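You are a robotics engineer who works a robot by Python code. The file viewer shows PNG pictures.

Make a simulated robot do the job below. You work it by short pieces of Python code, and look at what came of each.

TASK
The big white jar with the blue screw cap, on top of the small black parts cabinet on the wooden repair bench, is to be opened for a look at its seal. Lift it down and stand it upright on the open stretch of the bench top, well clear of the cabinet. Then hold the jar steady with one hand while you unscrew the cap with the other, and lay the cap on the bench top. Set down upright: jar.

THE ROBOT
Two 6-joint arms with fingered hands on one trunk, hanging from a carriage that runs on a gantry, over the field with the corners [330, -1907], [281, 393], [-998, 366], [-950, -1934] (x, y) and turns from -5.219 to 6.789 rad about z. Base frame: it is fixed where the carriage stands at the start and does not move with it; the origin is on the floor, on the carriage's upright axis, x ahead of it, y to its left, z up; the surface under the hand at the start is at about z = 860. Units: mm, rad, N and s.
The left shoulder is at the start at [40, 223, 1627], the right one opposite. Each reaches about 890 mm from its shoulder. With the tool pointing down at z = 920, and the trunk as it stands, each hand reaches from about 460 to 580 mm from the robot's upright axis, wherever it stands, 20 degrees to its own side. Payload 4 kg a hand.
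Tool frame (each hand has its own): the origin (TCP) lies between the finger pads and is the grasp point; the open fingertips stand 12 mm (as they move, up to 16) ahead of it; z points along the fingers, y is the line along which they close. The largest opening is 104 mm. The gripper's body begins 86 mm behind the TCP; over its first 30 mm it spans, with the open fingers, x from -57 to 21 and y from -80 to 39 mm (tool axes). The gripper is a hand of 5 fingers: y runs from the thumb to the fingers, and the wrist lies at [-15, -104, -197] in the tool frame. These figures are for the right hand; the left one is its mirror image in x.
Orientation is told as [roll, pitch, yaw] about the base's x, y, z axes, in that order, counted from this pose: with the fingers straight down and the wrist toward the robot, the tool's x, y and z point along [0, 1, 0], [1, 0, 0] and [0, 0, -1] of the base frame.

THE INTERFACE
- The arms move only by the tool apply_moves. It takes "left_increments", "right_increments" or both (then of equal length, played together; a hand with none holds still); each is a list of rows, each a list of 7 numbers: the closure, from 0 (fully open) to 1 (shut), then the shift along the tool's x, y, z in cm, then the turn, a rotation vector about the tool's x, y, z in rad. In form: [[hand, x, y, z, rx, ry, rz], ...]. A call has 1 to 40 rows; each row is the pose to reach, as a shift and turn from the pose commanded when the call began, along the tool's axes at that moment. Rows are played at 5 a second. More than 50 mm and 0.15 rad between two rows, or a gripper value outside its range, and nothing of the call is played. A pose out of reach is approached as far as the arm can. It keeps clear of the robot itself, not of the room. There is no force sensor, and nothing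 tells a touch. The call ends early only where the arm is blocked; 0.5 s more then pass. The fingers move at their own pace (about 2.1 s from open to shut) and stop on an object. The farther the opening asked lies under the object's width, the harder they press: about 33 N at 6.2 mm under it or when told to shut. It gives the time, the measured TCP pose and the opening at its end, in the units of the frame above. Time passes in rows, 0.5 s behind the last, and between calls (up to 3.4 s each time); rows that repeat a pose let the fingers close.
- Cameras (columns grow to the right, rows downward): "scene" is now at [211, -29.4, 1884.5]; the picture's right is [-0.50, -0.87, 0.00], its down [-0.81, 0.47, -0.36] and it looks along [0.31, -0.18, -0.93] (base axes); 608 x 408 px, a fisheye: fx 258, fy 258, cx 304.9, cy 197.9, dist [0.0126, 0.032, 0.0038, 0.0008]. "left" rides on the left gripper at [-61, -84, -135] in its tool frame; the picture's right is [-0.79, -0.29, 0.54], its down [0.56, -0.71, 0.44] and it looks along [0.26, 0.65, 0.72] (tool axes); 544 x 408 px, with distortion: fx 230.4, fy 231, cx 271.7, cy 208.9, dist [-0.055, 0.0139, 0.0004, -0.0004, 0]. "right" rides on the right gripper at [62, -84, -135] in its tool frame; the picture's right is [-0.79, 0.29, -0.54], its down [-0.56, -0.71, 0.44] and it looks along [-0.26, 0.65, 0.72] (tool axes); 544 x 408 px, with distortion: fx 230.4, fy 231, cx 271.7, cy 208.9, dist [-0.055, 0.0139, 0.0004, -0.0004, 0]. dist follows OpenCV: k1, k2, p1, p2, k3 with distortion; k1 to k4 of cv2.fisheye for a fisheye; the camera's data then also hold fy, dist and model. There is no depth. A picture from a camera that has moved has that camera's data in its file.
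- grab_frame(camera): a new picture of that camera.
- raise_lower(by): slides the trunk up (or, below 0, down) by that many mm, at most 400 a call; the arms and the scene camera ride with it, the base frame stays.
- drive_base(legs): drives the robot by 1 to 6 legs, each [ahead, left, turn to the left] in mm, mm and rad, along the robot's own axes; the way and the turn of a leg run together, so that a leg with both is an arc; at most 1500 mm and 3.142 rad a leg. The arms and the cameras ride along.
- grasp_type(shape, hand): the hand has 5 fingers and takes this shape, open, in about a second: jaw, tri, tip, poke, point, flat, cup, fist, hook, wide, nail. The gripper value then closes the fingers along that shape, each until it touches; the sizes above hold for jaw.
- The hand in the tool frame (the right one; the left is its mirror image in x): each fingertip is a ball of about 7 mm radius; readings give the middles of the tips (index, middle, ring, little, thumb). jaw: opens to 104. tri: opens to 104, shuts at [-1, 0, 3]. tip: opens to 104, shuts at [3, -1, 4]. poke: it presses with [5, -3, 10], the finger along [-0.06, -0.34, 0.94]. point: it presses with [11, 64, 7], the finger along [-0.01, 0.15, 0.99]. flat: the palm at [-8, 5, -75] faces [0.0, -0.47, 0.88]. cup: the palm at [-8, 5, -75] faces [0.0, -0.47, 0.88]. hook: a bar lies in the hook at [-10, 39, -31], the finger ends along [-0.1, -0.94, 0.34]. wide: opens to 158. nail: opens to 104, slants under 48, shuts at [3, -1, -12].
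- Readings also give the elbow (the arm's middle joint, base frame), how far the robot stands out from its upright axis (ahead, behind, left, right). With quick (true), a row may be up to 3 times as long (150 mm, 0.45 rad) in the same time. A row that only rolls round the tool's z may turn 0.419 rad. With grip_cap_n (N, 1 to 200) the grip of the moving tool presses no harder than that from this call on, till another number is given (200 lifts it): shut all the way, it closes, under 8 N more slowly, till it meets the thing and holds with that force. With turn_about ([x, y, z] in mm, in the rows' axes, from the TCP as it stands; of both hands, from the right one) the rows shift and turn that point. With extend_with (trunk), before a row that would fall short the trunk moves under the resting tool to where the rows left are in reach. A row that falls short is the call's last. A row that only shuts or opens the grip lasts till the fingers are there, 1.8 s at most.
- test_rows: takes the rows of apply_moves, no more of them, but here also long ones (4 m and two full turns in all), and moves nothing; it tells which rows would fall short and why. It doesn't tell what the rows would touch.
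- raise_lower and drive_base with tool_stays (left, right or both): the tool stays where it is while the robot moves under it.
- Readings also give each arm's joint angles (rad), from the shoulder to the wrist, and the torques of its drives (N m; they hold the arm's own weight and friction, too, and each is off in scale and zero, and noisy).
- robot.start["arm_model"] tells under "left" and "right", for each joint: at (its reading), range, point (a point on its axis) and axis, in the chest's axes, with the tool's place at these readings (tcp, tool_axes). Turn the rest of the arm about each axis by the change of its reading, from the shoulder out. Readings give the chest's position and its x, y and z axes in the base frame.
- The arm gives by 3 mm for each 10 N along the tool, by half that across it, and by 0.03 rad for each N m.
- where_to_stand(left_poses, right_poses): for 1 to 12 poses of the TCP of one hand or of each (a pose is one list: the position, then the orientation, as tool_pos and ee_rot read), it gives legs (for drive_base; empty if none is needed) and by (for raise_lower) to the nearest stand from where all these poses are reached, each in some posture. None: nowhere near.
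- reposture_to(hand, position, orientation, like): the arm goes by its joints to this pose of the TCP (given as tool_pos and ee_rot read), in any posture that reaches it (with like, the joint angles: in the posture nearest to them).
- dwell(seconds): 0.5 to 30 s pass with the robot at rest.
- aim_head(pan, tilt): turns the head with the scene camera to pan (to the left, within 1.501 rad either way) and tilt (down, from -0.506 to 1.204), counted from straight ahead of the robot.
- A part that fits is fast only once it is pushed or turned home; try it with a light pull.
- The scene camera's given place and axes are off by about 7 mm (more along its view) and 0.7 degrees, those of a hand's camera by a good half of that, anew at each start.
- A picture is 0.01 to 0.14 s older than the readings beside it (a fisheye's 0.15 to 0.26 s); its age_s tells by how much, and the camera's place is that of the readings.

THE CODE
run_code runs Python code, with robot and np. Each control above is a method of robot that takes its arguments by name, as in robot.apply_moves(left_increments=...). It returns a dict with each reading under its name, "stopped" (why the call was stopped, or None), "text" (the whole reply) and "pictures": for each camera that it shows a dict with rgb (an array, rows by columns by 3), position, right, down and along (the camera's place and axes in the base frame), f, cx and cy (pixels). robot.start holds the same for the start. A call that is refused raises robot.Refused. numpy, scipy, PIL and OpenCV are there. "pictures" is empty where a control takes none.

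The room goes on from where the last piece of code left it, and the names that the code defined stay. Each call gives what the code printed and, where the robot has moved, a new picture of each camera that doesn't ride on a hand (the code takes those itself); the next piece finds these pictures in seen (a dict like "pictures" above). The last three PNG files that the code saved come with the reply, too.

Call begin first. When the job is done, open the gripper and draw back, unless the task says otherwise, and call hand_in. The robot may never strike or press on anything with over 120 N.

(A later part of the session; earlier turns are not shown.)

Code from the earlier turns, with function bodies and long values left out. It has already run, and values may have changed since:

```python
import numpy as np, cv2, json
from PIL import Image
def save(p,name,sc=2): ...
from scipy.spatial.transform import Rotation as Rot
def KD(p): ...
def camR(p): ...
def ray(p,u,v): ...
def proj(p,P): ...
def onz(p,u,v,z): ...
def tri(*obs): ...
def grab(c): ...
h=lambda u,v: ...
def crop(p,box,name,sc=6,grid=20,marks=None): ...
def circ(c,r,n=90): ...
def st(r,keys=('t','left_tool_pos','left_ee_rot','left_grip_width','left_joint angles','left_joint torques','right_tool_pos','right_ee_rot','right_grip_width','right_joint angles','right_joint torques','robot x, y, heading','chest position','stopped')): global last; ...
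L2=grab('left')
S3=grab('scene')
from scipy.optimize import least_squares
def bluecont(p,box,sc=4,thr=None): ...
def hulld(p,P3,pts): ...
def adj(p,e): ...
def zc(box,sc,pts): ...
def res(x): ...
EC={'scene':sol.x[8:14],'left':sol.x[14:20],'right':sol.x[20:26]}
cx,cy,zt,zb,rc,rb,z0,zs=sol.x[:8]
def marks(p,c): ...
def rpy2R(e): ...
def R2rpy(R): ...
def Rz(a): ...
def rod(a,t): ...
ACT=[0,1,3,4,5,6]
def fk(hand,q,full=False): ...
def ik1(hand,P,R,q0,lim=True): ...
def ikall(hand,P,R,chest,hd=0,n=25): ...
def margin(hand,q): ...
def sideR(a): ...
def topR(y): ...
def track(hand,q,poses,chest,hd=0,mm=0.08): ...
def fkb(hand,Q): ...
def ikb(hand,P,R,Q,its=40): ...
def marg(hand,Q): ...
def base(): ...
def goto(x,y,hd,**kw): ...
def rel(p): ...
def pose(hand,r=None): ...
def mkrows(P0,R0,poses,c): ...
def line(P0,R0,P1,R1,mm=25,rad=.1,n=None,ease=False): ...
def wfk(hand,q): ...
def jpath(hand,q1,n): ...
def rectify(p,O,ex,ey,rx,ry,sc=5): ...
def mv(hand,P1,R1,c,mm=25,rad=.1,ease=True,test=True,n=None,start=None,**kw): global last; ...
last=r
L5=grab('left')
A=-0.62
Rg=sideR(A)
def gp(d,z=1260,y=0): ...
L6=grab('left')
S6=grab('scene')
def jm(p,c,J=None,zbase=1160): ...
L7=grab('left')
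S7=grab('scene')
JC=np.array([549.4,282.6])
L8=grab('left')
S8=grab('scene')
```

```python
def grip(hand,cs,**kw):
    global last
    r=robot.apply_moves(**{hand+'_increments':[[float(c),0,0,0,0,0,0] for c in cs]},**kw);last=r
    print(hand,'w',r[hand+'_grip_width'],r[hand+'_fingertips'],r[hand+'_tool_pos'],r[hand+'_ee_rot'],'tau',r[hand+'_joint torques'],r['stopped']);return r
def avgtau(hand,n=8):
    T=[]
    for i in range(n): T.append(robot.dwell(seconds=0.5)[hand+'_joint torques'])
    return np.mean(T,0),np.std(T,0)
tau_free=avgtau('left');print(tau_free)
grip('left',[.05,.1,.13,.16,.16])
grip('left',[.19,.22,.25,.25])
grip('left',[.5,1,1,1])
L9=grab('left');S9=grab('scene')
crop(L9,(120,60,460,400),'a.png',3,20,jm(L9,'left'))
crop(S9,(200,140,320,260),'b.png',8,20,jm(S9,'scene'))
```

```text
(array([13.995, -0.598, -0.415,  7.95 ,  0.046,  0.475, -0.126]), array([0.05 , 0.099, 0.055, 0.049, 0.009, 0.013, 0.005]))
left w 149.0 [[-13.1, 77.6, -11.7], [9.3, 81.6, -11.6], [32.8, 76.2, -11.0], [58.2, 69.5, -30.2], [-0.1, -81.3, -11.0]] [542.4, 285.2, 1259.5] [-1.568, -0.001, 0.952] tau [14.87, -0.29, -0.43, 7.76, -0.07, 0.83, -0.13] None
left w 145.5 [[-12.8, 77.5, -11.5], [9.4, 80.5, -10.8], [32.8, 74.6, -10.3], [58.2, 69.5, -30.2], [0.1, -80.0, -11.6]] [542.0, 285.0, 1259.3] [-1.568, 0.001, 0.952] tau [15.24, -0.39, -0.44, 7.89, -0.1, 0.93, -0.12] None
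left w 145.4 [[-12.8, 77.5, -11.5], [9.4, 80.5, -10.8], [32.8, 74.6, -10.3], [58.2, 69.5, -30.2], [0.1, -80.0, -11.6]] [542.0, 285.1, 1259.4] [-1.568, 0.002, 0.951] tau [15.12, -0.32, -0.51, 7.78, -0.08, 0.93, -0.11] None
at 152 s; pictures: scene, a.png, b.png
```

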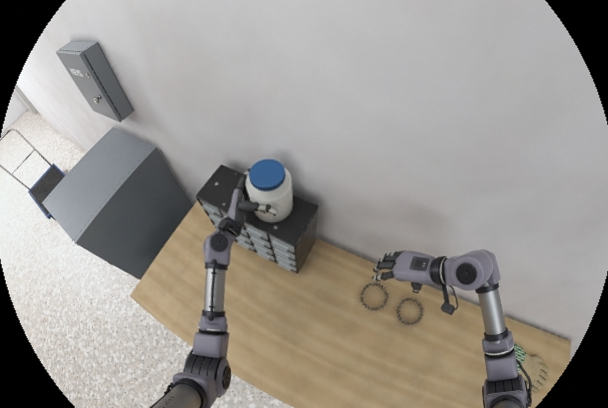

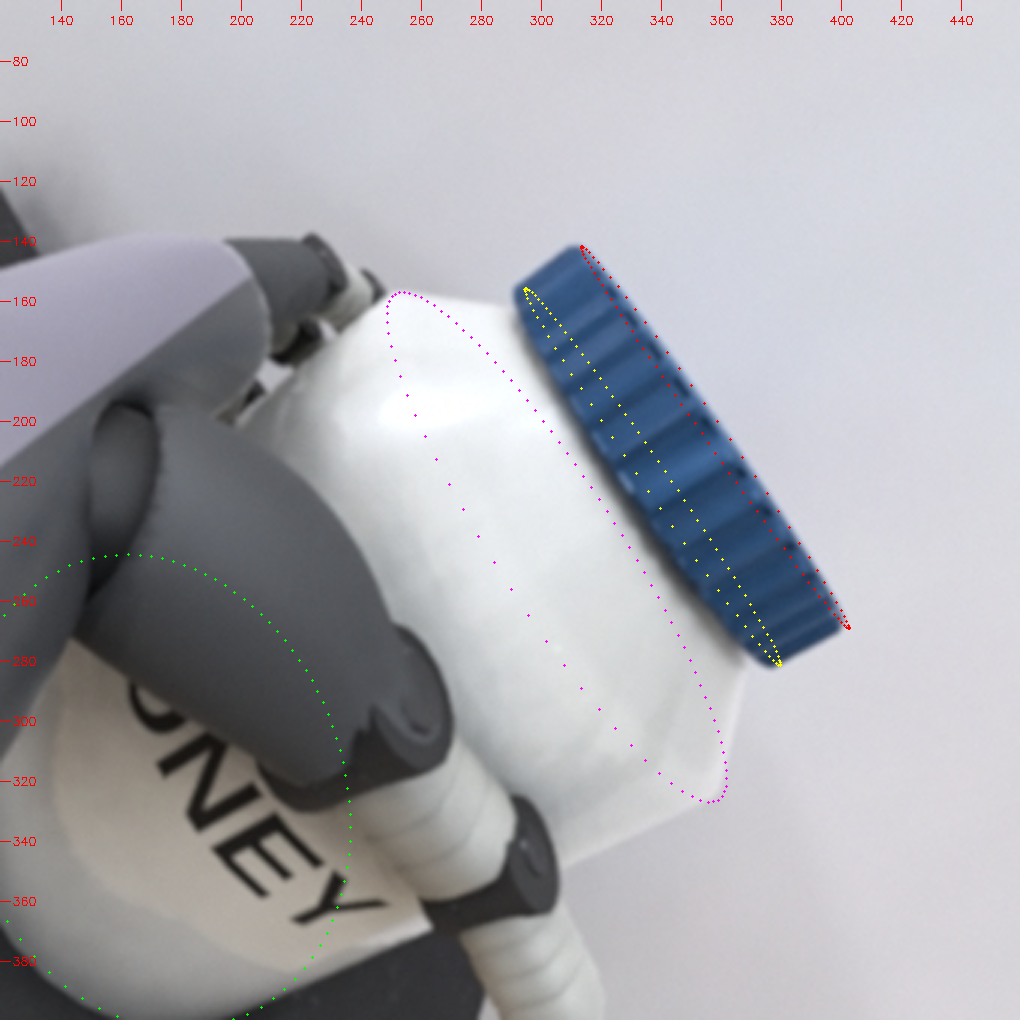

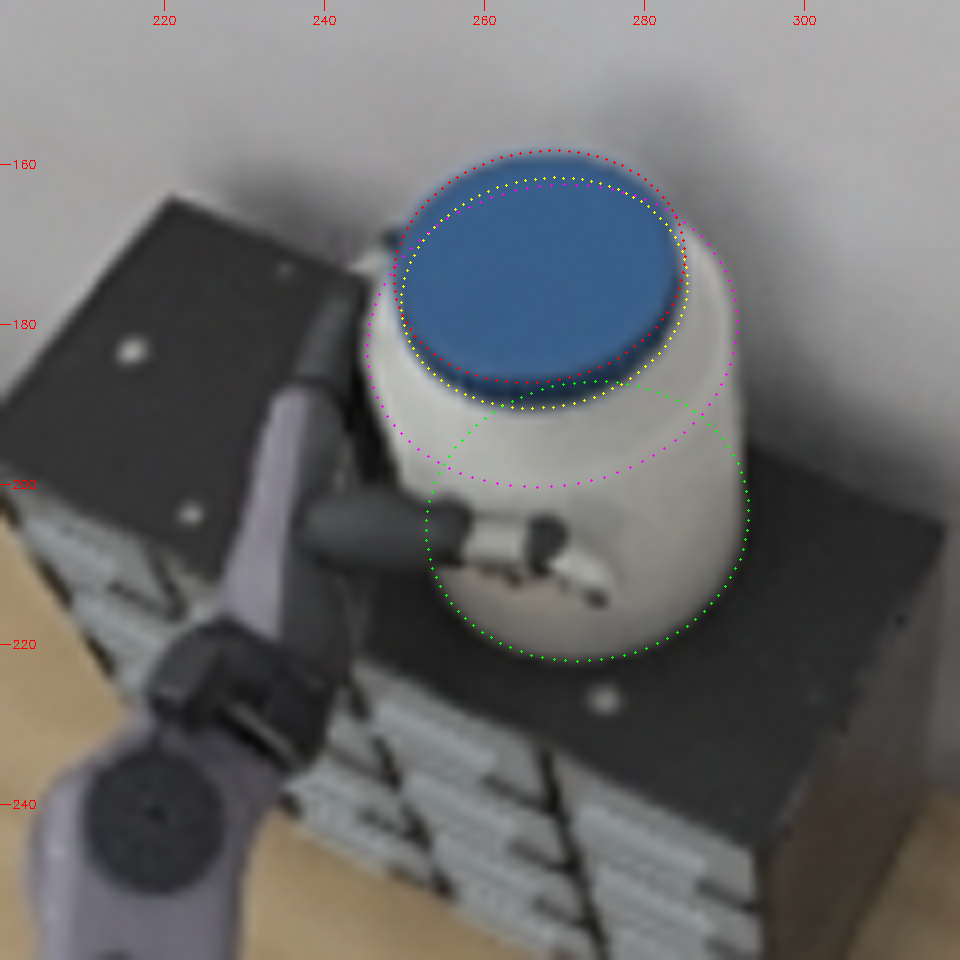

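```python
def wrench(hand,dtau,r=None):
    r=r or last;q=r[hand+'_joint angles'];p,R,pts,axs=fk(hand,q,True)
    Jm=np.array([np.r_[np.cross(axs[i],(p-pts[i])/1000),axs[i]] for i in ACT])
    W=np.diag(1/np.array([.3,.3,.2,.05,.05,.03]))
    w=np.linalg.lstsq(W@Jm,W@np.array(dtau)[ACT],rcond=None)[0];Z=Rz(r['robot x, y, heading'][2])
    return np.r_[Z@w[:3],Z@w[3:]]   # force and moment the hand exerts (base axes)
def shift(hand,d,c,n=3,rv=(0,0,0),**kw):
    global last
    P0,R0=pose(hand);ps=line(P0,R0,P0+np.array(d,float),Rot.from_rotvec(rv).as_matrix()@R0,n=n,ease=n>3)
    r=robot.apply_moves(**{hand+'_increments':mkrows(P0,R0,ps,c)},**kw);last=r
    print(hand,r[hand+'_tool_pos'],r[hand+'_ee_rot'],'w',r[hand+'_grip_width'],'tau',r[hand+'_joint torques'],r['stopped']);return r
print(wrench('left',np.array(last['left_joint torques'])-tau_free[0]))
for i in range(2):
    r=shift('left',[0,0,3],1,n=2);print(wrench('left',np.array(r['left_joint torques'])-tau_free[0]))
L10=grab('left');S10=grab('scene')
crop(L10,(120,60,460,400),'a.png',3,20,jm(L10,'left'))
crop(S10,(200,140,320,260),'b.png',8,20,jm(S10,'scene'))
```

```text
[ 3.618  2.19  -0.595 -0.004 -0.072 -0.036]
left [542.2, 284.0, 1261.7] [-1.568, 0.0, 0.951] w 143.3 tau [16.51, -0.27, -0.41, 8.76, 0.25, 0.96, -0.04] None
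[ 3.914  3.52   0.565 -0.003 -0.514 -0.633]
left [541.6, 284.2, 1263.8] [-1.568, 0.0, 0.951] w 140.2 tau [16.43, -1.98, -0.43, 9.87, 0.39, 0.79, 0.04] None
[ 1.009 -2.339  4.983 -0.04   0.614  0.609]
at 156 s; pictures: scene, a.png, b.png
```

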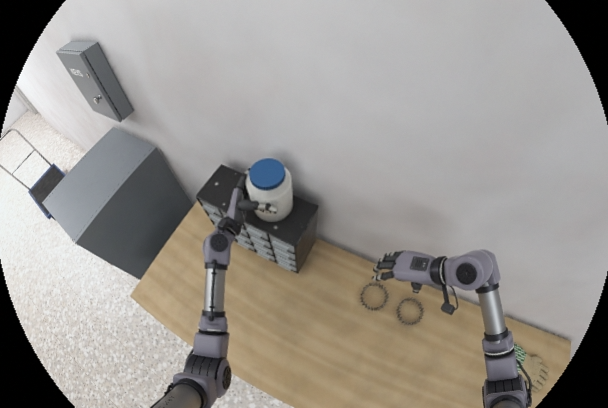

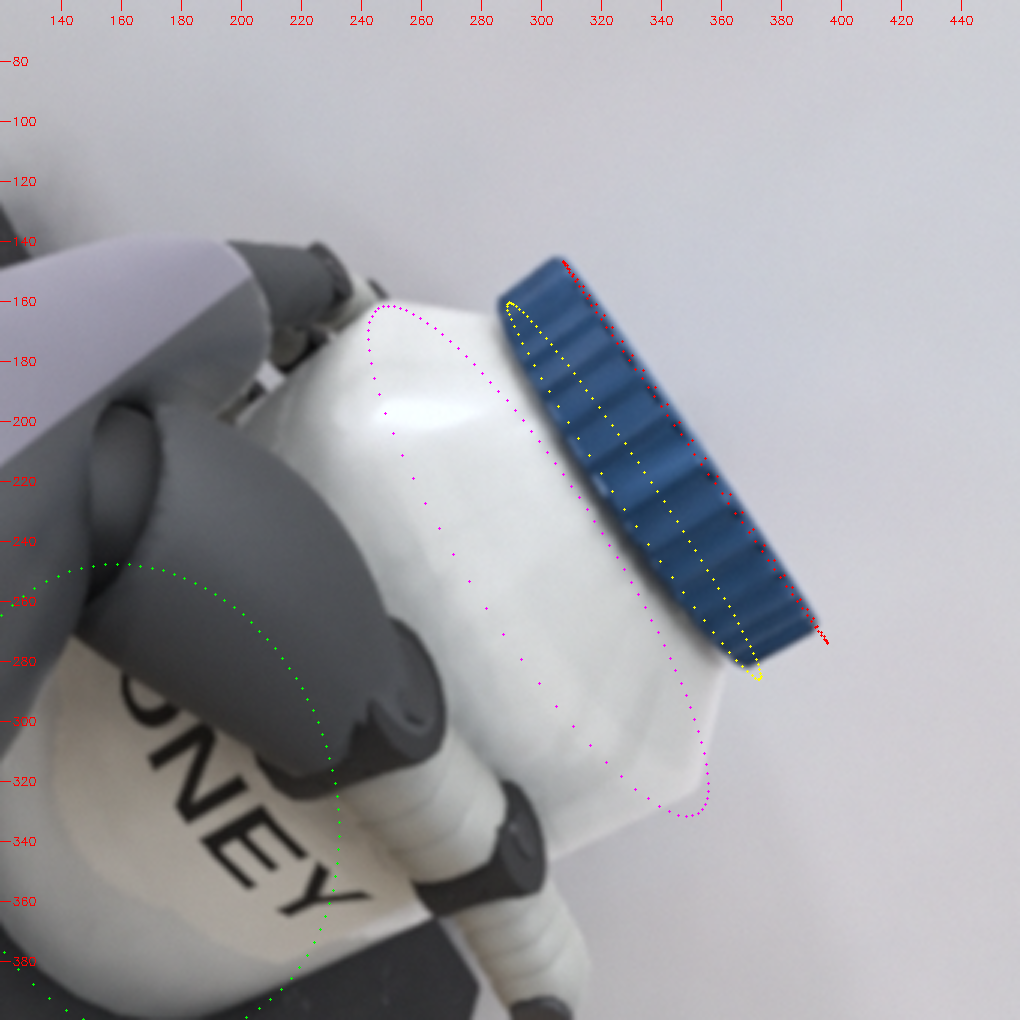

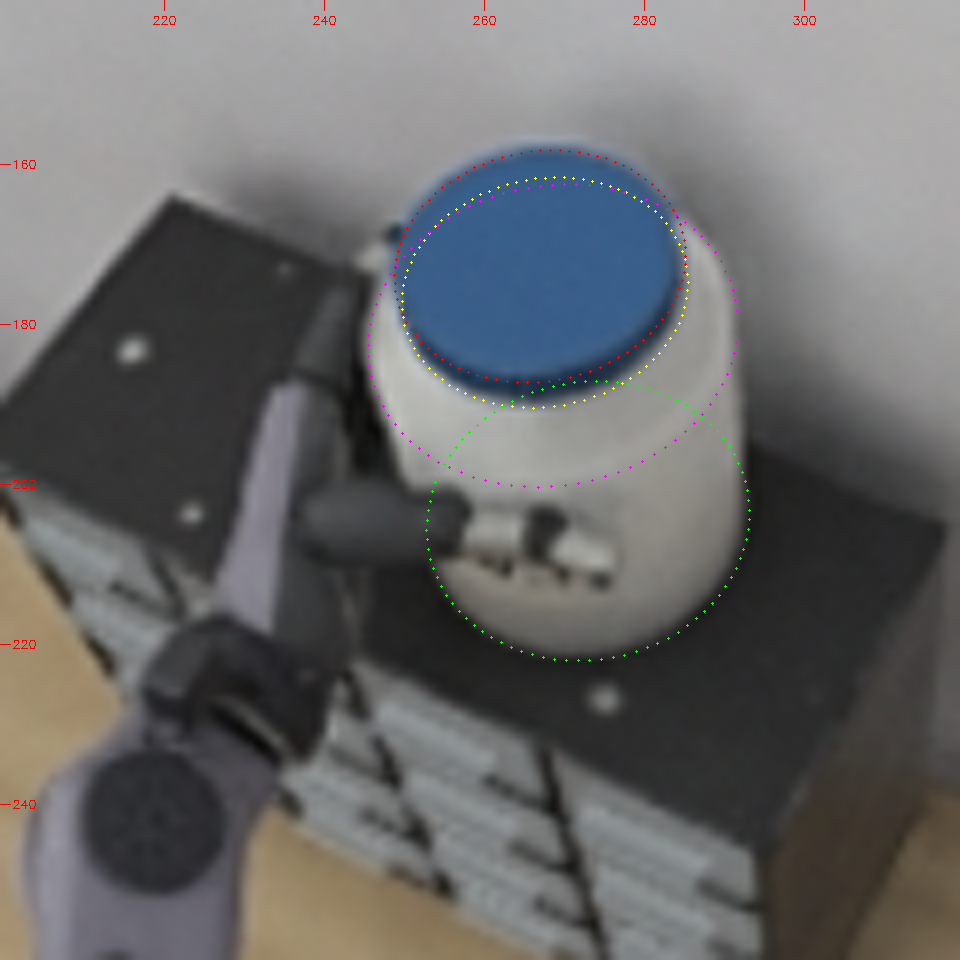

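```python
print(last['left_fingertips'])
grip('left',[0,0,0])
def capcont(p,step=8,box=None):
    im=cv2.resize(cv2.GaussianBlur(p['rgb'].astype(np.float32),(0,0),.6),None,fx=3,fy=3,interpolation=cv2.INTER_CUBIC)
    b=(im[...,2]-im[...,0])/(im[...,2]+im[...,0]+20)
    m=(b>.15).astype(np.uint8)
    if box is not None:
        mm=np.zeros_like(m);mm[box[1]*3:box[3]*3,box[0]*3:box[2]*3]=1;m*=mm
    m=cv2.morphologyEx(m,cv2.MORPH_OPEN,np.ones((5,5),np.uint8))
    cs,_=cv2.findContours(m,cv2.RETR_EXTERNAL,cv2.CHAIN_APPROX_NONE)
    c=max(cs,key=cv2.contourArea)[:,0].astype(float)
    return ((c+.5)/3-.5)[::step]
views=[(L2,'left'),(L5,'left'),(L6,'left'),(L7,'left'),(L8,'left')]
cc=[capcont(p) for p,_ in views]
def resc(x):
    cap=np.vstack([circ((x[0],x[1],x[2]),x[4]),circ((x[0],x[1],x[3]),x[4])])
    return np.concatenate([hulld(adj(p,EC[c]),cap,k) for (p,c),k in zip(views,cc)])
s=least_squares(resc,[549,283,1327,1311,49],loss='soft_l1');print(s.x,np.std(s.fun))
RC=s.x[4];HC=s.x[2]-s.x[3]
def capfit(p,cam,x0,tilt=False,box=None,zfix=None):
    k=capcont(p,box=box);q=adj(p,EC[cam]);C=np.vstack([circ((0,0,0),RC),circ((0,0,-HC),RC)])
    def f(x):
        c=C@Rot.from_rotvec([x[3],x[4],0]).as_matrix().T if tilt else C
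        return hulld(q,c+([x[0],x[1],zfix] if zfix else x[:3]),k)
    s=least_squares(f,np.r_[x0,0,0] if tilt else np.array(x0,float),loss='soft_l1',x_scale=[1,1,1,.02,.02][:5 if tilt else 3]);return s.x,round(float(np.std(s.fun)),2)
for p in (L6,L7,L8,L9,L10,grab('left')): print(capfit(p,'left',[549,283,1327],True),capfit(p,'left',[549,283,1327]))
```

```text
[[-13.0, 75.3, -7.6], [10.1, 76.0, -8.0], [33.3, 74.2, -8.9], [56.6, 66.9, -28.0], [1.6, -75.5, -8.6]]
left w 157.4 [[-13.9, 84.3, -16.5], [9.6, 85.7, -16.3], [34.3, 86.1, -18.7], [59.9, 77.6, -39.5], [-0.7, -85.4, -14.7]] [543.6, 284.7, 1265.1] [-1.568, 0.0, 0.951] tau [13.74, -0.6, -0.4, 8.09, 0.02, 0.49, -0.12] None
[ 549.099  283.478 1327.03  1309.631   49.194] 0.8756146867386161
(array([ 549.998,  281.553, 1327.354,   -0.003,   -0.009]), 0.31) (array([ 550.078,  281.523, 1326.968]), 0.33)
(array([ 548.541,  283.671, 1328.098,   -0.004,   -0.014]), 0.43) (array([ 548.589,  283.608, 1327.473]), 0.46)
(array([ 547.629,  283.949, 1327.329,   -0.001,   -0.013]), 0.54) (array([ 547.712,  283.971, 1326.765]), 0.56)
(array([ 547.482,  283.748, 1327.611,   -0.003,   -0.017]), 0.55) (array([ 547.607,  283.696, 1326.843]), 0.59)
(array([ 550.798,  285.192, 1328.411,   -0.002,   -0.018]), 0.49) (array([ 551.036,  285.183, 1327.598]), 0.53)
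(array([ 552.051,  285.952, 1327.097,    0.   ,   -0.008]), 0.44) (array([ 551.465,  286.023, 1326.97 ]), 0.52)
at 162 s; pictures: scene
```

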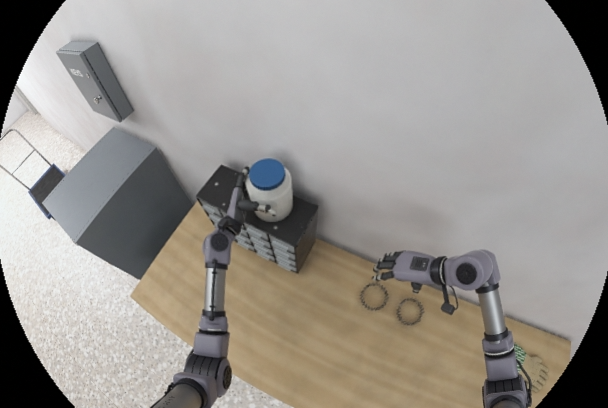

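```python
JC=np.array([552.,285.5])
P0,R0=pose('left')
mv('left',P0-R0[:,2]*125,R0,0,mm=15)
for relp in [(560,200),(600,200),(560,260),(600,260),(640,230)]:
  for yr in (.3,.5):
    o=[]
    for z in (1317,1400):
        q=ik1('left',np.r_[relp,z-1615.],topR(yr),[.5,0,0,1.8,0,-1.7,0]);o.append(None if q is None else (q.round(2),round(margin('left',q),2)))
    print(relp,yr,o)
for p,cam,uvs in [(S6,'scene',[(318,238),(338,246)]),(S3,'scene',[(350,240),(380,240),(200,238)])]:
    for uv in uvs: print(onz(adj(p,EC[cam]),*uv,864))
```

```text
left [439.5, 357.7, 1265.9] [-1.568, 0.0, 0.951] w 157.4 q [0.07, 0.295, 0.0, 1.714, 1.422, -0.456, 0.489] tau [10.8, 5.4, -0.31, 7.86, 0.04, 0.59, -0.19] chest [9.4, -109.3, 1597.9] None
(560, 200) 0.3 [(array([ 0.45, -0.34,  0.  ,  1.81, -0.52, -1.61,  0.15]), np.float64(0.06)), (array([ 0.63, -0.36,  0.  ,  1.85, -0.55, -1.81,  0.1 ]), np.float64(0.04))]
(560, 200) 0.5 [(array([ 0.46, -0.39,  0.  ,  1.75, -0.67, -1.59,  0.33]), np.float64(0.02)), (array([ 0.63, -0.4 ,  0.  ,  1.79, -0.71, -1.79,  0.25]), np.float64(0.0))]
(600, 200) 0.3 [(array([ 0.54, -0.29,  0.  ,  1.66, -0.47, -1.57,  0.22]), np.float64(0.11)), (array([ 0.7 , -0.31,  0.  ,  1.7 , -0.49, -1.76,  0.17]), np.float64(0.1))]
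(600, 200) 0.5 [(array([ 0.55, -0.33,  0.  ,  1.6 , -0.63, -1.56,  0.41]), np.float64(0.07)), (array([ 0.71, -0.35,  0.  ,  1.64, -0.65, -1.75,  0.33]), np.float64(0.06))]
(560, 260) 0.3 [(array([ 0.45, -0.14,  0.  ,  1.86, -0.32, -1.67,  0.18]), np.float64(0.26)), (array([ 0.63, -0.15,  0.  ,  1.9 , -0.35, -1.89,  0.13]), np.float64(0.12))]
(560, 260) 0.5 [(array([ 0.47, -0.2 ,  0.  ,  1.8 , -0.49, -1.66,  0.34]), np.float64(0.2)), (array([ 0.64, -0.21,  0.  ,  1.84, -0.52, -1.86,  0.26]), np.float64(0.14))]
(600, 260) 0.3 [(array([ 0.54, -0.12,  0.  ,  1.7 , -0.3 , -1.61,  0.22]), np.float64(0.28)), (array([ 0.7 , -0.13,  0.  ,  1.74, -0.32, -1.81,  0.18]), np.float64(0.2))]
(600, 260) 0.5 [(array([ 0.56, -0.17,  0.  ,  1.64, -0.46, -1.61,  0.39]), np.float64(0.23)), (array([ 0.71, -0.18,  0.  ,  1.69, -0.48, -1.8 ,  0.32]), np.float64(0.21))]
(640, 230) 0.3 [(array([ 0.64, -0.18,  0.  ,  1.51, -0.36, -1.53,  0.26]), np.float64(0.22)), (array([ 0.78, -0.19,  0.  ,  1.55, -0.37, -1.71,  0.22]), np.float64(0.21))]
(640, 230) 0.5 [(array([ 0.65, -0.22,  0.  ,  1.45, -0.51, -1.53,  0.45]), np.float64(0.18)), (array([ 0.8 , -0.23,  0.  ,  1.49, -0.52, -1.71,  0.39]), np.float64(0.17))]
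[632.302 143.738 864.   ]
[637.769  52.331 864.   ]
[633.205  85.35  864.   ]
[631.992 -44.626 864.   ]
[620.429 726.571 864.   ]
at 167 s; pictures: scene
```

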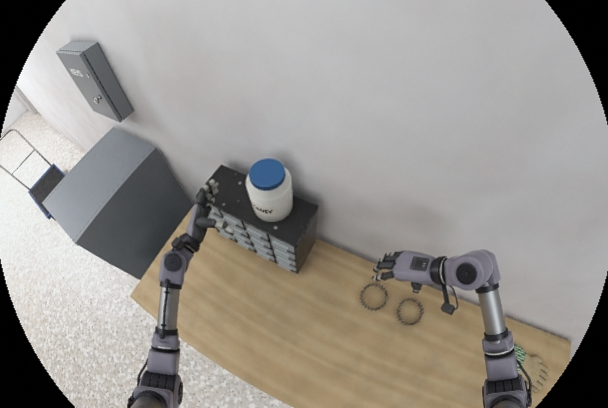

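```python
r=goto(-200,-202,0.35)
r=robot.raise_lower(by=15);last=r
hd=base()[2];ch=np.array(last['chest position'])
P=rel((600,300,1400));R=topR(1.1)
q=ik1('left',Rz(-hd)@(P-ch),Rz(-hd)@R,[.7,-.18,0,1.69,-.48,-1.8,.32]);print(q,P)
ps=jpath('left',q,26);print(np.array([p for p,_ in ps]).round()[::3])
rows=mkrows(*pose('left'),ps,0.2)
t=robot.test_rows(left_increments=rows)['text'];print(t)
```

```text
t 171.7
robot x, y, heading [-201.2, -205.8, 0.346]
chest position [-201.3, -205.3, 1598.1]
left_tool_pos [287.3, 203.2, 1267.0]
right_tool_pos [243.3, -304.0, 1224.1]
stopped None
[ 0.745 -0.111  0.     1.616 -0.553 -1.83   0.518] [ 261.501  279.804 1400.   ]
[[ 294.  198. 1280.]
 [ 312.  188. 1278.]
 [ 326.  189. 1275.]
 [ 335.  200. 1275.]
 [ 338.  217. 1281.]
 [ 333.  238. 1296.]
 [ 320.  258. 1318.]
 [ 299.  273. 1349.]
 [ 272.  280. 1387.]]
every row is in reach
left fingertips at the last pose, as now bent (base frame): [[313.0, 349.0, 1417.0], [292.0, 360.0, 1416.0], [271.0, 371.0, 1419.0], [244.0, 376.0, 1440.0], [224.0, 203.0, 1415.0]]
at 173 s; pictures: scene
```

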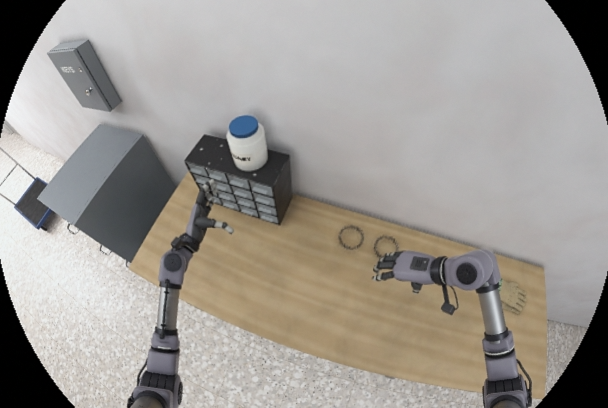

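```python
r=robot.apply_moves(left_increments=rows);st(r)
print(r['left_fingertips'],r['stands out'])
P,R=pose('left');b=base()
r=goto(b[0]+(515-P[0]),b[1]+(285.5-P[1]),b[2])
L11=grab('left');S11=grab('scene')
print(capfit(L11,'left',[552,285,1327]),capfit(L11,'left',[552,285,1327],zfix=1327))
save(L11,'a.png')
```

```text
t 180.5
left_tool_pos [261.5, 277.6, 1398.3]
left_ee_rot [-0.006, 0.003, 1.104]
left_grip_width 126.0
left_joint angles [0.742, -0.119, 0.0, 1.616, -0.559, -1.827, 0.525]
left_joint torques [19.2, 0.28, -0.47, 5.26, -0.9, 0.6, -0.04]
right_tool_pos [243.3, -304.1, 1239.0]
right_ee_rot [0.004, -0.002, 1.454]
right_grip_width 98.0
right_joint angles [0.003, 0.7, 0.0, 1.911, -1.918, 1.41, 2.286]
right_joint torques [9.32, 6.24, 0.6, 6.62, 1.62, -0.6, 0.19]
robot x, y, heading [-201.2, -205.9, 0.346]
chest position [-201.3, -205.9, 1611.5]
stopped None
[[-12.0, 69.7, -4.5], [10.2, 70.3, -2.6], [31.5, 71.4, -6.4], [55.6, 61.9, -23.4], [0.2, -70.5, -4.3]] [670.0, 94.0, 391.0, 519.0]
t 182.6
robot x, y, heading [48.6, -200.4, 0.35]
chest position [48.3, -197.1, 1612.4]
left_tool_pos [509.0, 287.3, 1398.4]
right_tool_pos [494.4, -294.8, 1239.1]
stopped None
(array([ 552.618,  287.622, 1326.485]), 0.63) (array([ 552.574,  287.436, 1327.   ]), 0.63)
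at 183 s; pictures: scene, a.png
```

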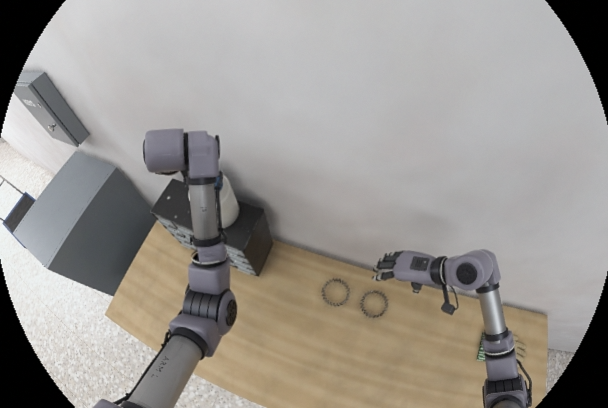

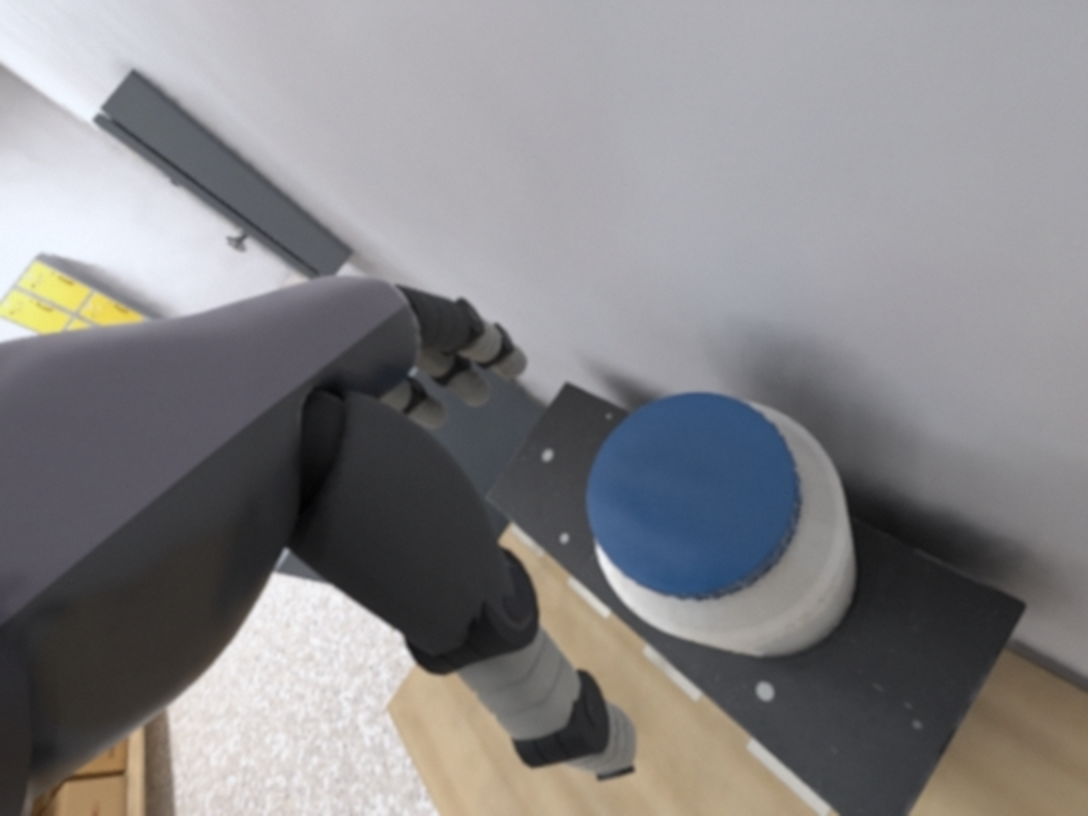

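```python
JC=np.array([552.5,287.]);RT=topR(1.1)
def tp(z,x=1.5,y=0): return np.r_[JC,z]-RT[:,0]*x-RT[:,1]*y
mv('left',tp(1385),RT,0.25,mm=12)
mv('left',tp(1348),RT,0.25,mm=12)
print(last['left_fingertips'])
L12=grab('left')
x,e=capfit(L12,'left',[552,285,1327]);print(x,e);P,R=pose('left');print('in tool',R.T@(x-P))
crop(L12,(150,80,450,400),'a.png',3,20,jm(L12,'left'))
```

```text
left [554.0, 287.3, 1385.4] [-0.002, 0.006, 1.102] w 120.1 q [0.808, -0.138, 0.0, 1.415, -0.559, -1.719, 0.602] tau [19.46, -0.26, -0.37, 6.27, -1.07, 0.65, -0.02] chest [48.8, -197.1, 1612.4] None
left [555.5, 287.0, 1347.7] [0.0, -0.008, 1.104] w 120.1 q [0.738, -0.141, 0.0, 1.401, -0.567, -1.635, 0.635] tau [19.26, -1.43, -0.43, 6.51, -1.23, 0.71, 0.0] chest [48.8, -197.1, 1612.4] None
[[-11.8, 66.3, -0.4], [9.6, 66.5, 0.2], [32.2, 66.2, -3.2], [55.6, 61.1, -23.1], [0.3, -67.4, -3.5]]
[ 553.179  292.437 1316.088] 6.97
in tool [ 4.52   3.557 31.642]
at 189 s; pictures: scene, a.png
```

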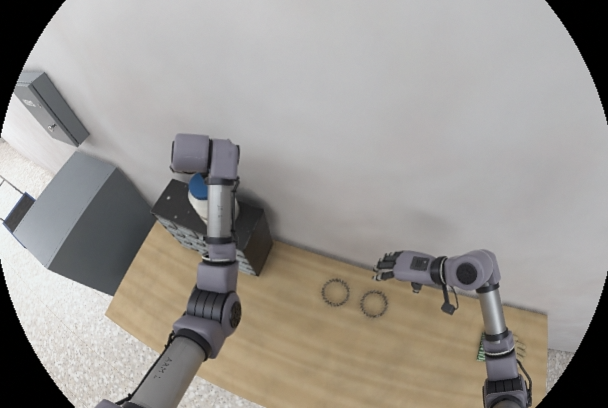

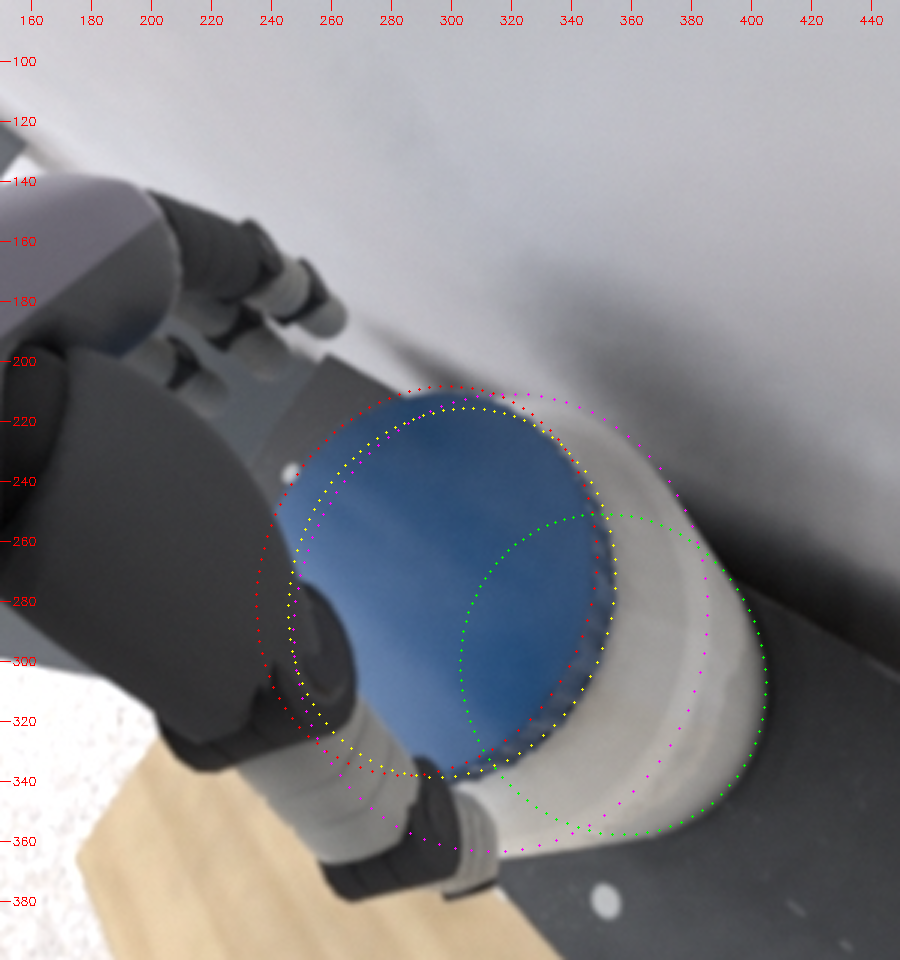

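```python
mv('left',tp(1319.3),RT,0.25,mm=6)
tau_free=avgtau('left',3);print(tau_free[0])
grip('left',[.3,.33,.36,.38,.38])
grip('left',[.41,.44,.5,1,1,1])
print(wrench('left',np.array(last['left_joint torques'])-tau_free[0]))
L13=grab('left');R13=grab('right')
crop(L13,(150,80,450,400),'a.png',3,20,jm(L13,'left'))
save(R13,'b.png')
```

```text
left [552.7, 284.6, 1318.3] [0.006, -0.003, 1.096] w 120.1 q [0.691, -0.14, 0.0, 1.389, -0.562, -1.588, 0.649] tau [18.95, -1.49, -0.39, 6.32, -1.17, 0.67, 0.03] chest [48.8, -197.1, 1612.4] None
[19.053 -0.997 -0.4    6.513 -1.17   0.6   -0.003]
left w 95.4 [[-10.7, 57.1, 3.5], [10.6, 53.8, 3.1], [29.9, 49.1, 0.2], [53.0, 46.3, -13.4], [-0.2, -56.4, 2.0]] [553.2, 286.9, 1321.8] [0.002, -0.01, 1.092] tau [15.74, -1.13, -0.4, 5.63, -0.95, -0.59, -0.16] None
left w 94.4 [[-10.8, 54.3, 3.4], [10.7, 51.5, 3.8], [29.9, 49.1, 0.2], [53.0, 46.3, -13.4], [0.6, -54.7, 2.5]] [553.4, 286.0, 1321.4] [0.005, -0.004, 1.092] tau [17.04, -0.78, -0.47, 5.0, -1.27, -0.16, -0.07] None
[ 0.781  0.034 -2.669  0.081  0.701  0.411]
at 200 s; pictures: scene, a.png, b.png
```

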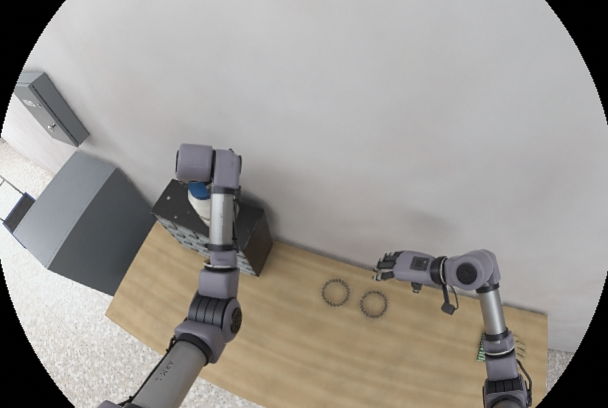

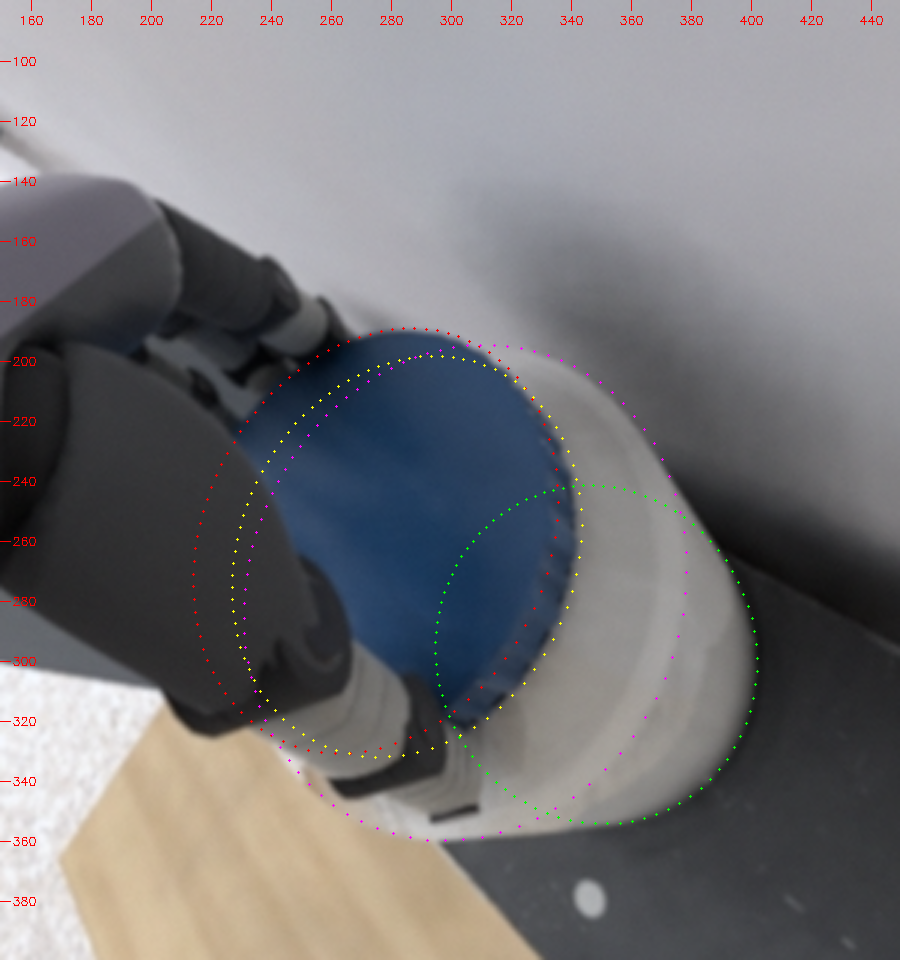

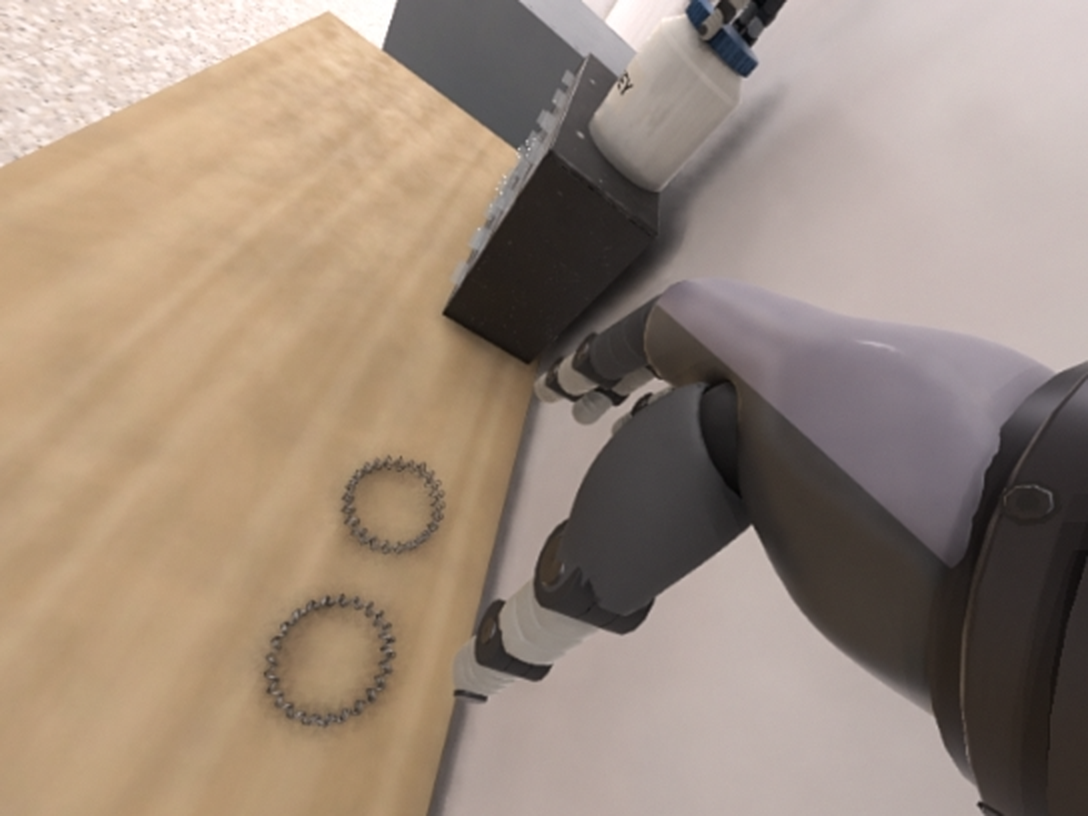

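```python
for i in range(3):
    r=shift('left',[0,0,5],1,n=3);print(wrench('left',np.array(r['left_joint torques'])-tau_free[0]),r['left_fingertips'])
L14=grab('left');R14=grab('right')
def pair(pa,pb,box,name,sc=3):
    x0,y0,x1,y1=box
    Image.fromarray(np.hstack([cv2.resize(p['rgb'][y0:y1,x0:x1],None,fx=sc,fy=sc,interpolation=cv2.INTER_CUBIC) for p in (pa,pb)])).save(name)
pair(L13,L14,(200,150,420,400),'a.png');pair(R13,R14,(270,0,400,130),'b.png',5)
```

```text
left [552.0, 284.5, 1322.3] [0.009, 0.001, 1.091] w 93.4 tau [21.08, 0.32, -0.53, 8.48, -2.23, 0.51, 0.0] None
[-4.752 -0.119  4.896  0.162 -0.365 -0.021] [[-10.7, 53.8, 4.1], [10.1, 51.7, 5.1], [29.9, 49.1, 0.2], [53.0, 46.3, -13.4], [0.7, -52.0, 3.4]]
left [549.8, 285.1, 1322.6] [0.01, 0.002, 1.095] w 94.7 tau [26.82, -0.87, -0.42, 11.55, -2.68, 1.78, 0.17] None
[-2.376 -2.166 13.429  0.399 -0.482 -0.024] [[-10.7, 53.8, 4.1], [10.1, 51.7, 5.1], [29.9, 49.1, 0.2], [53.0, 46.3, -13.4], [0.3, -50.9, 3.6]]
left [551.4, 285.5, 1334.2] [0.005, 0.003, 1.096] w 96.3 tau [28.66, 0.02, -0.37, 11.62, -2.77, 1.92, 0.11] None
[ 1.246  1.144 16.024 -0.253  0.374  0.079] [[-11.7, 55.2, 3.9], [9.3, 54.4, 4.9], [29.9, 49.1, 0.2], [53.0, 46.3, -13.4], [2.0, -49.9, 4.1]]
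at 206 s; pictures: scene, a.png, b.png
```

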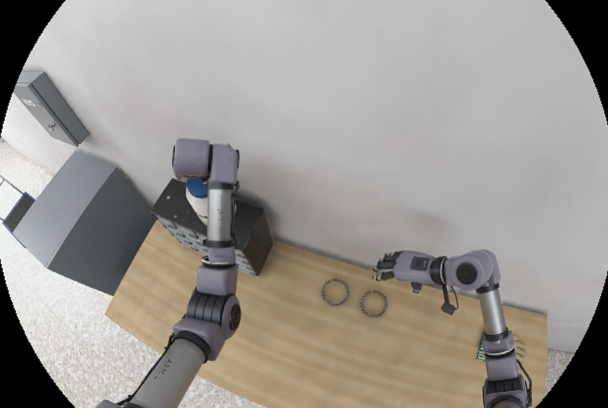

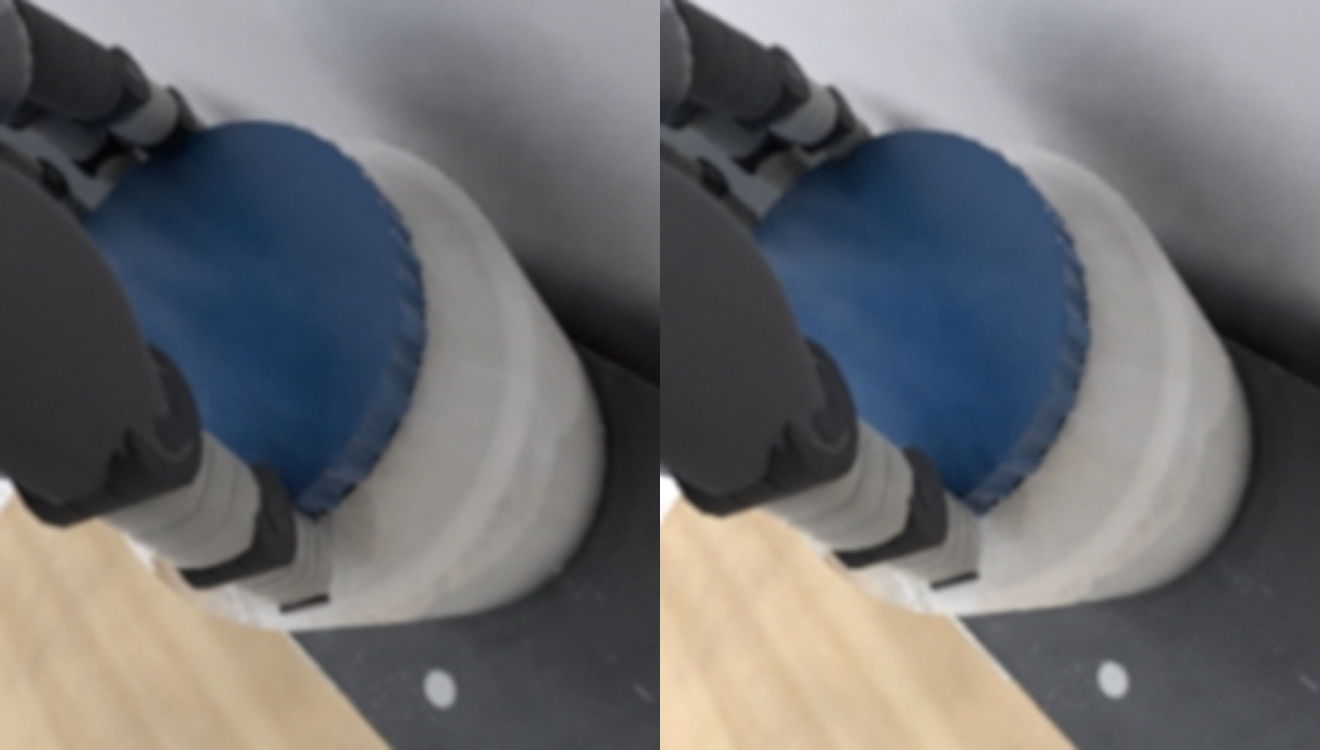

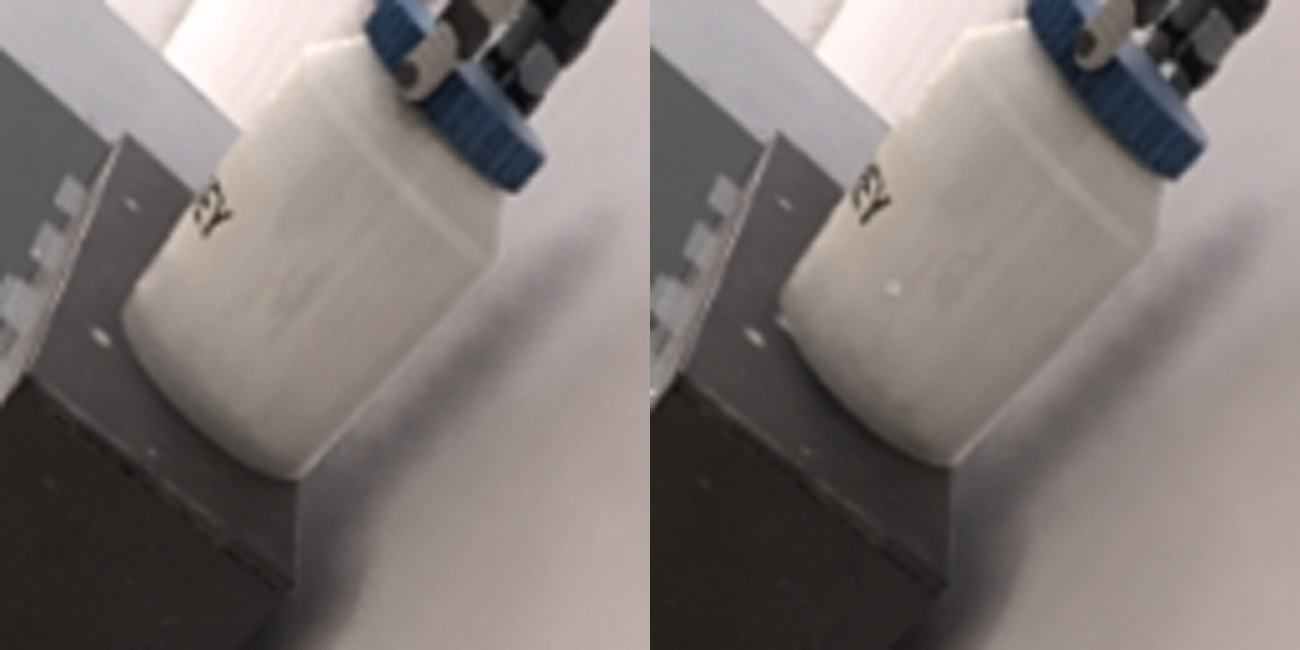

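```python
def capfit2(p,cam,x0,sel,tilt=False,zfix=None,raw=False):
    k=capcont(p,step=4);k=k[sel(k)];q=adj(p,EC[cam]);C=np.vstack([circ((0,0,0),RC),circ((0,0,-HC),RC)])
    def f(x):
        c=C@Rot.from_rotvec([x[3],x[4],0]).as_matrix().T if tilt else C
        return hulld(q,c+([x[0],x[1],zfix] if zfix else x[:3]),k)
    s=least_squares(f,np.r_[x0,0,0] if tilt else np.array(x0,float),loss='cauchy',x_scale=[1,1,1,.02,.02][:5 if tilt else 3]);return s.x,round(float(np.median(np.abs(s.fun))),2)
def flow(pa,pb,box):
    x0,y0,x1,y1=box;g=lambda p:cv2.GaussianBlur(cv2.cvtColor(p['rgb'],cv2.COLOR_RGB2GRAY).astype(np.float32),(0,0),1)
    W=np.array([[1,0,x0],[0,1,y0]],np.float32)
    cc,W=cv2.findTransformECC(g(pa)[y0:y1,x0:x1],g(pb),W,cv2.MOTION_TRANSLATION,(3,100,1e-6),None,1);return (W[:,2]-[x0,y0]).round(2)
sel=lambda k:(k[:,0]>275)&((k[:,1]<290)|(k[:,0]>308))
print(capfit2(L13,'left',[552,287,1327],sel),capfit2(L14,'left',[552,287,1333],sel))
print('L13->L14',flow(L13,L14,(300,270,345,315)),flow(L13,L14,(275,180,335,225)))
r=robot.dwell(seconds=3);last=r
L15=grab('left');R15=grab('right')
print('L14->L15',flow(L14,L15,(300,270,345,315)),flow(L14,L15,(275,180,335,225)),flow(R14,R15,(350,15,385,45)))
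print(r['left_tool_pos'],r['left_grip_width'],r['left_fingertips'],wrench('left',np.array(r['left_joint torques'])-tau_free[0]))
pair(R14,R15,(300,0,400,110),'b.png',6)
```

```text
(array([ 551.677,  290.381, 1324.82 ]), 0.28) (array([ 551.155,  292.327, 1330.725]), 0.26)
L13->L14 [ 1.96 -1.66] [1.52 2.61]
L14->L15 [ 2.04 -0.06] [1.29 0.13] [0.   0.07]
[551.3, 285.4, 1334.1] 95.6 [[-10.2, 54.1, 4.6], [9.3, 54.4, 4.9], [29.9, 49.1, 0.2], [53.0, 46.3, -13.4], [0.5, -50.9, 4.4]] [ 0.525  0.366 15.688 -0.057  0.164  0.05 ]
at 212 s; pictures: scene, b.png
```

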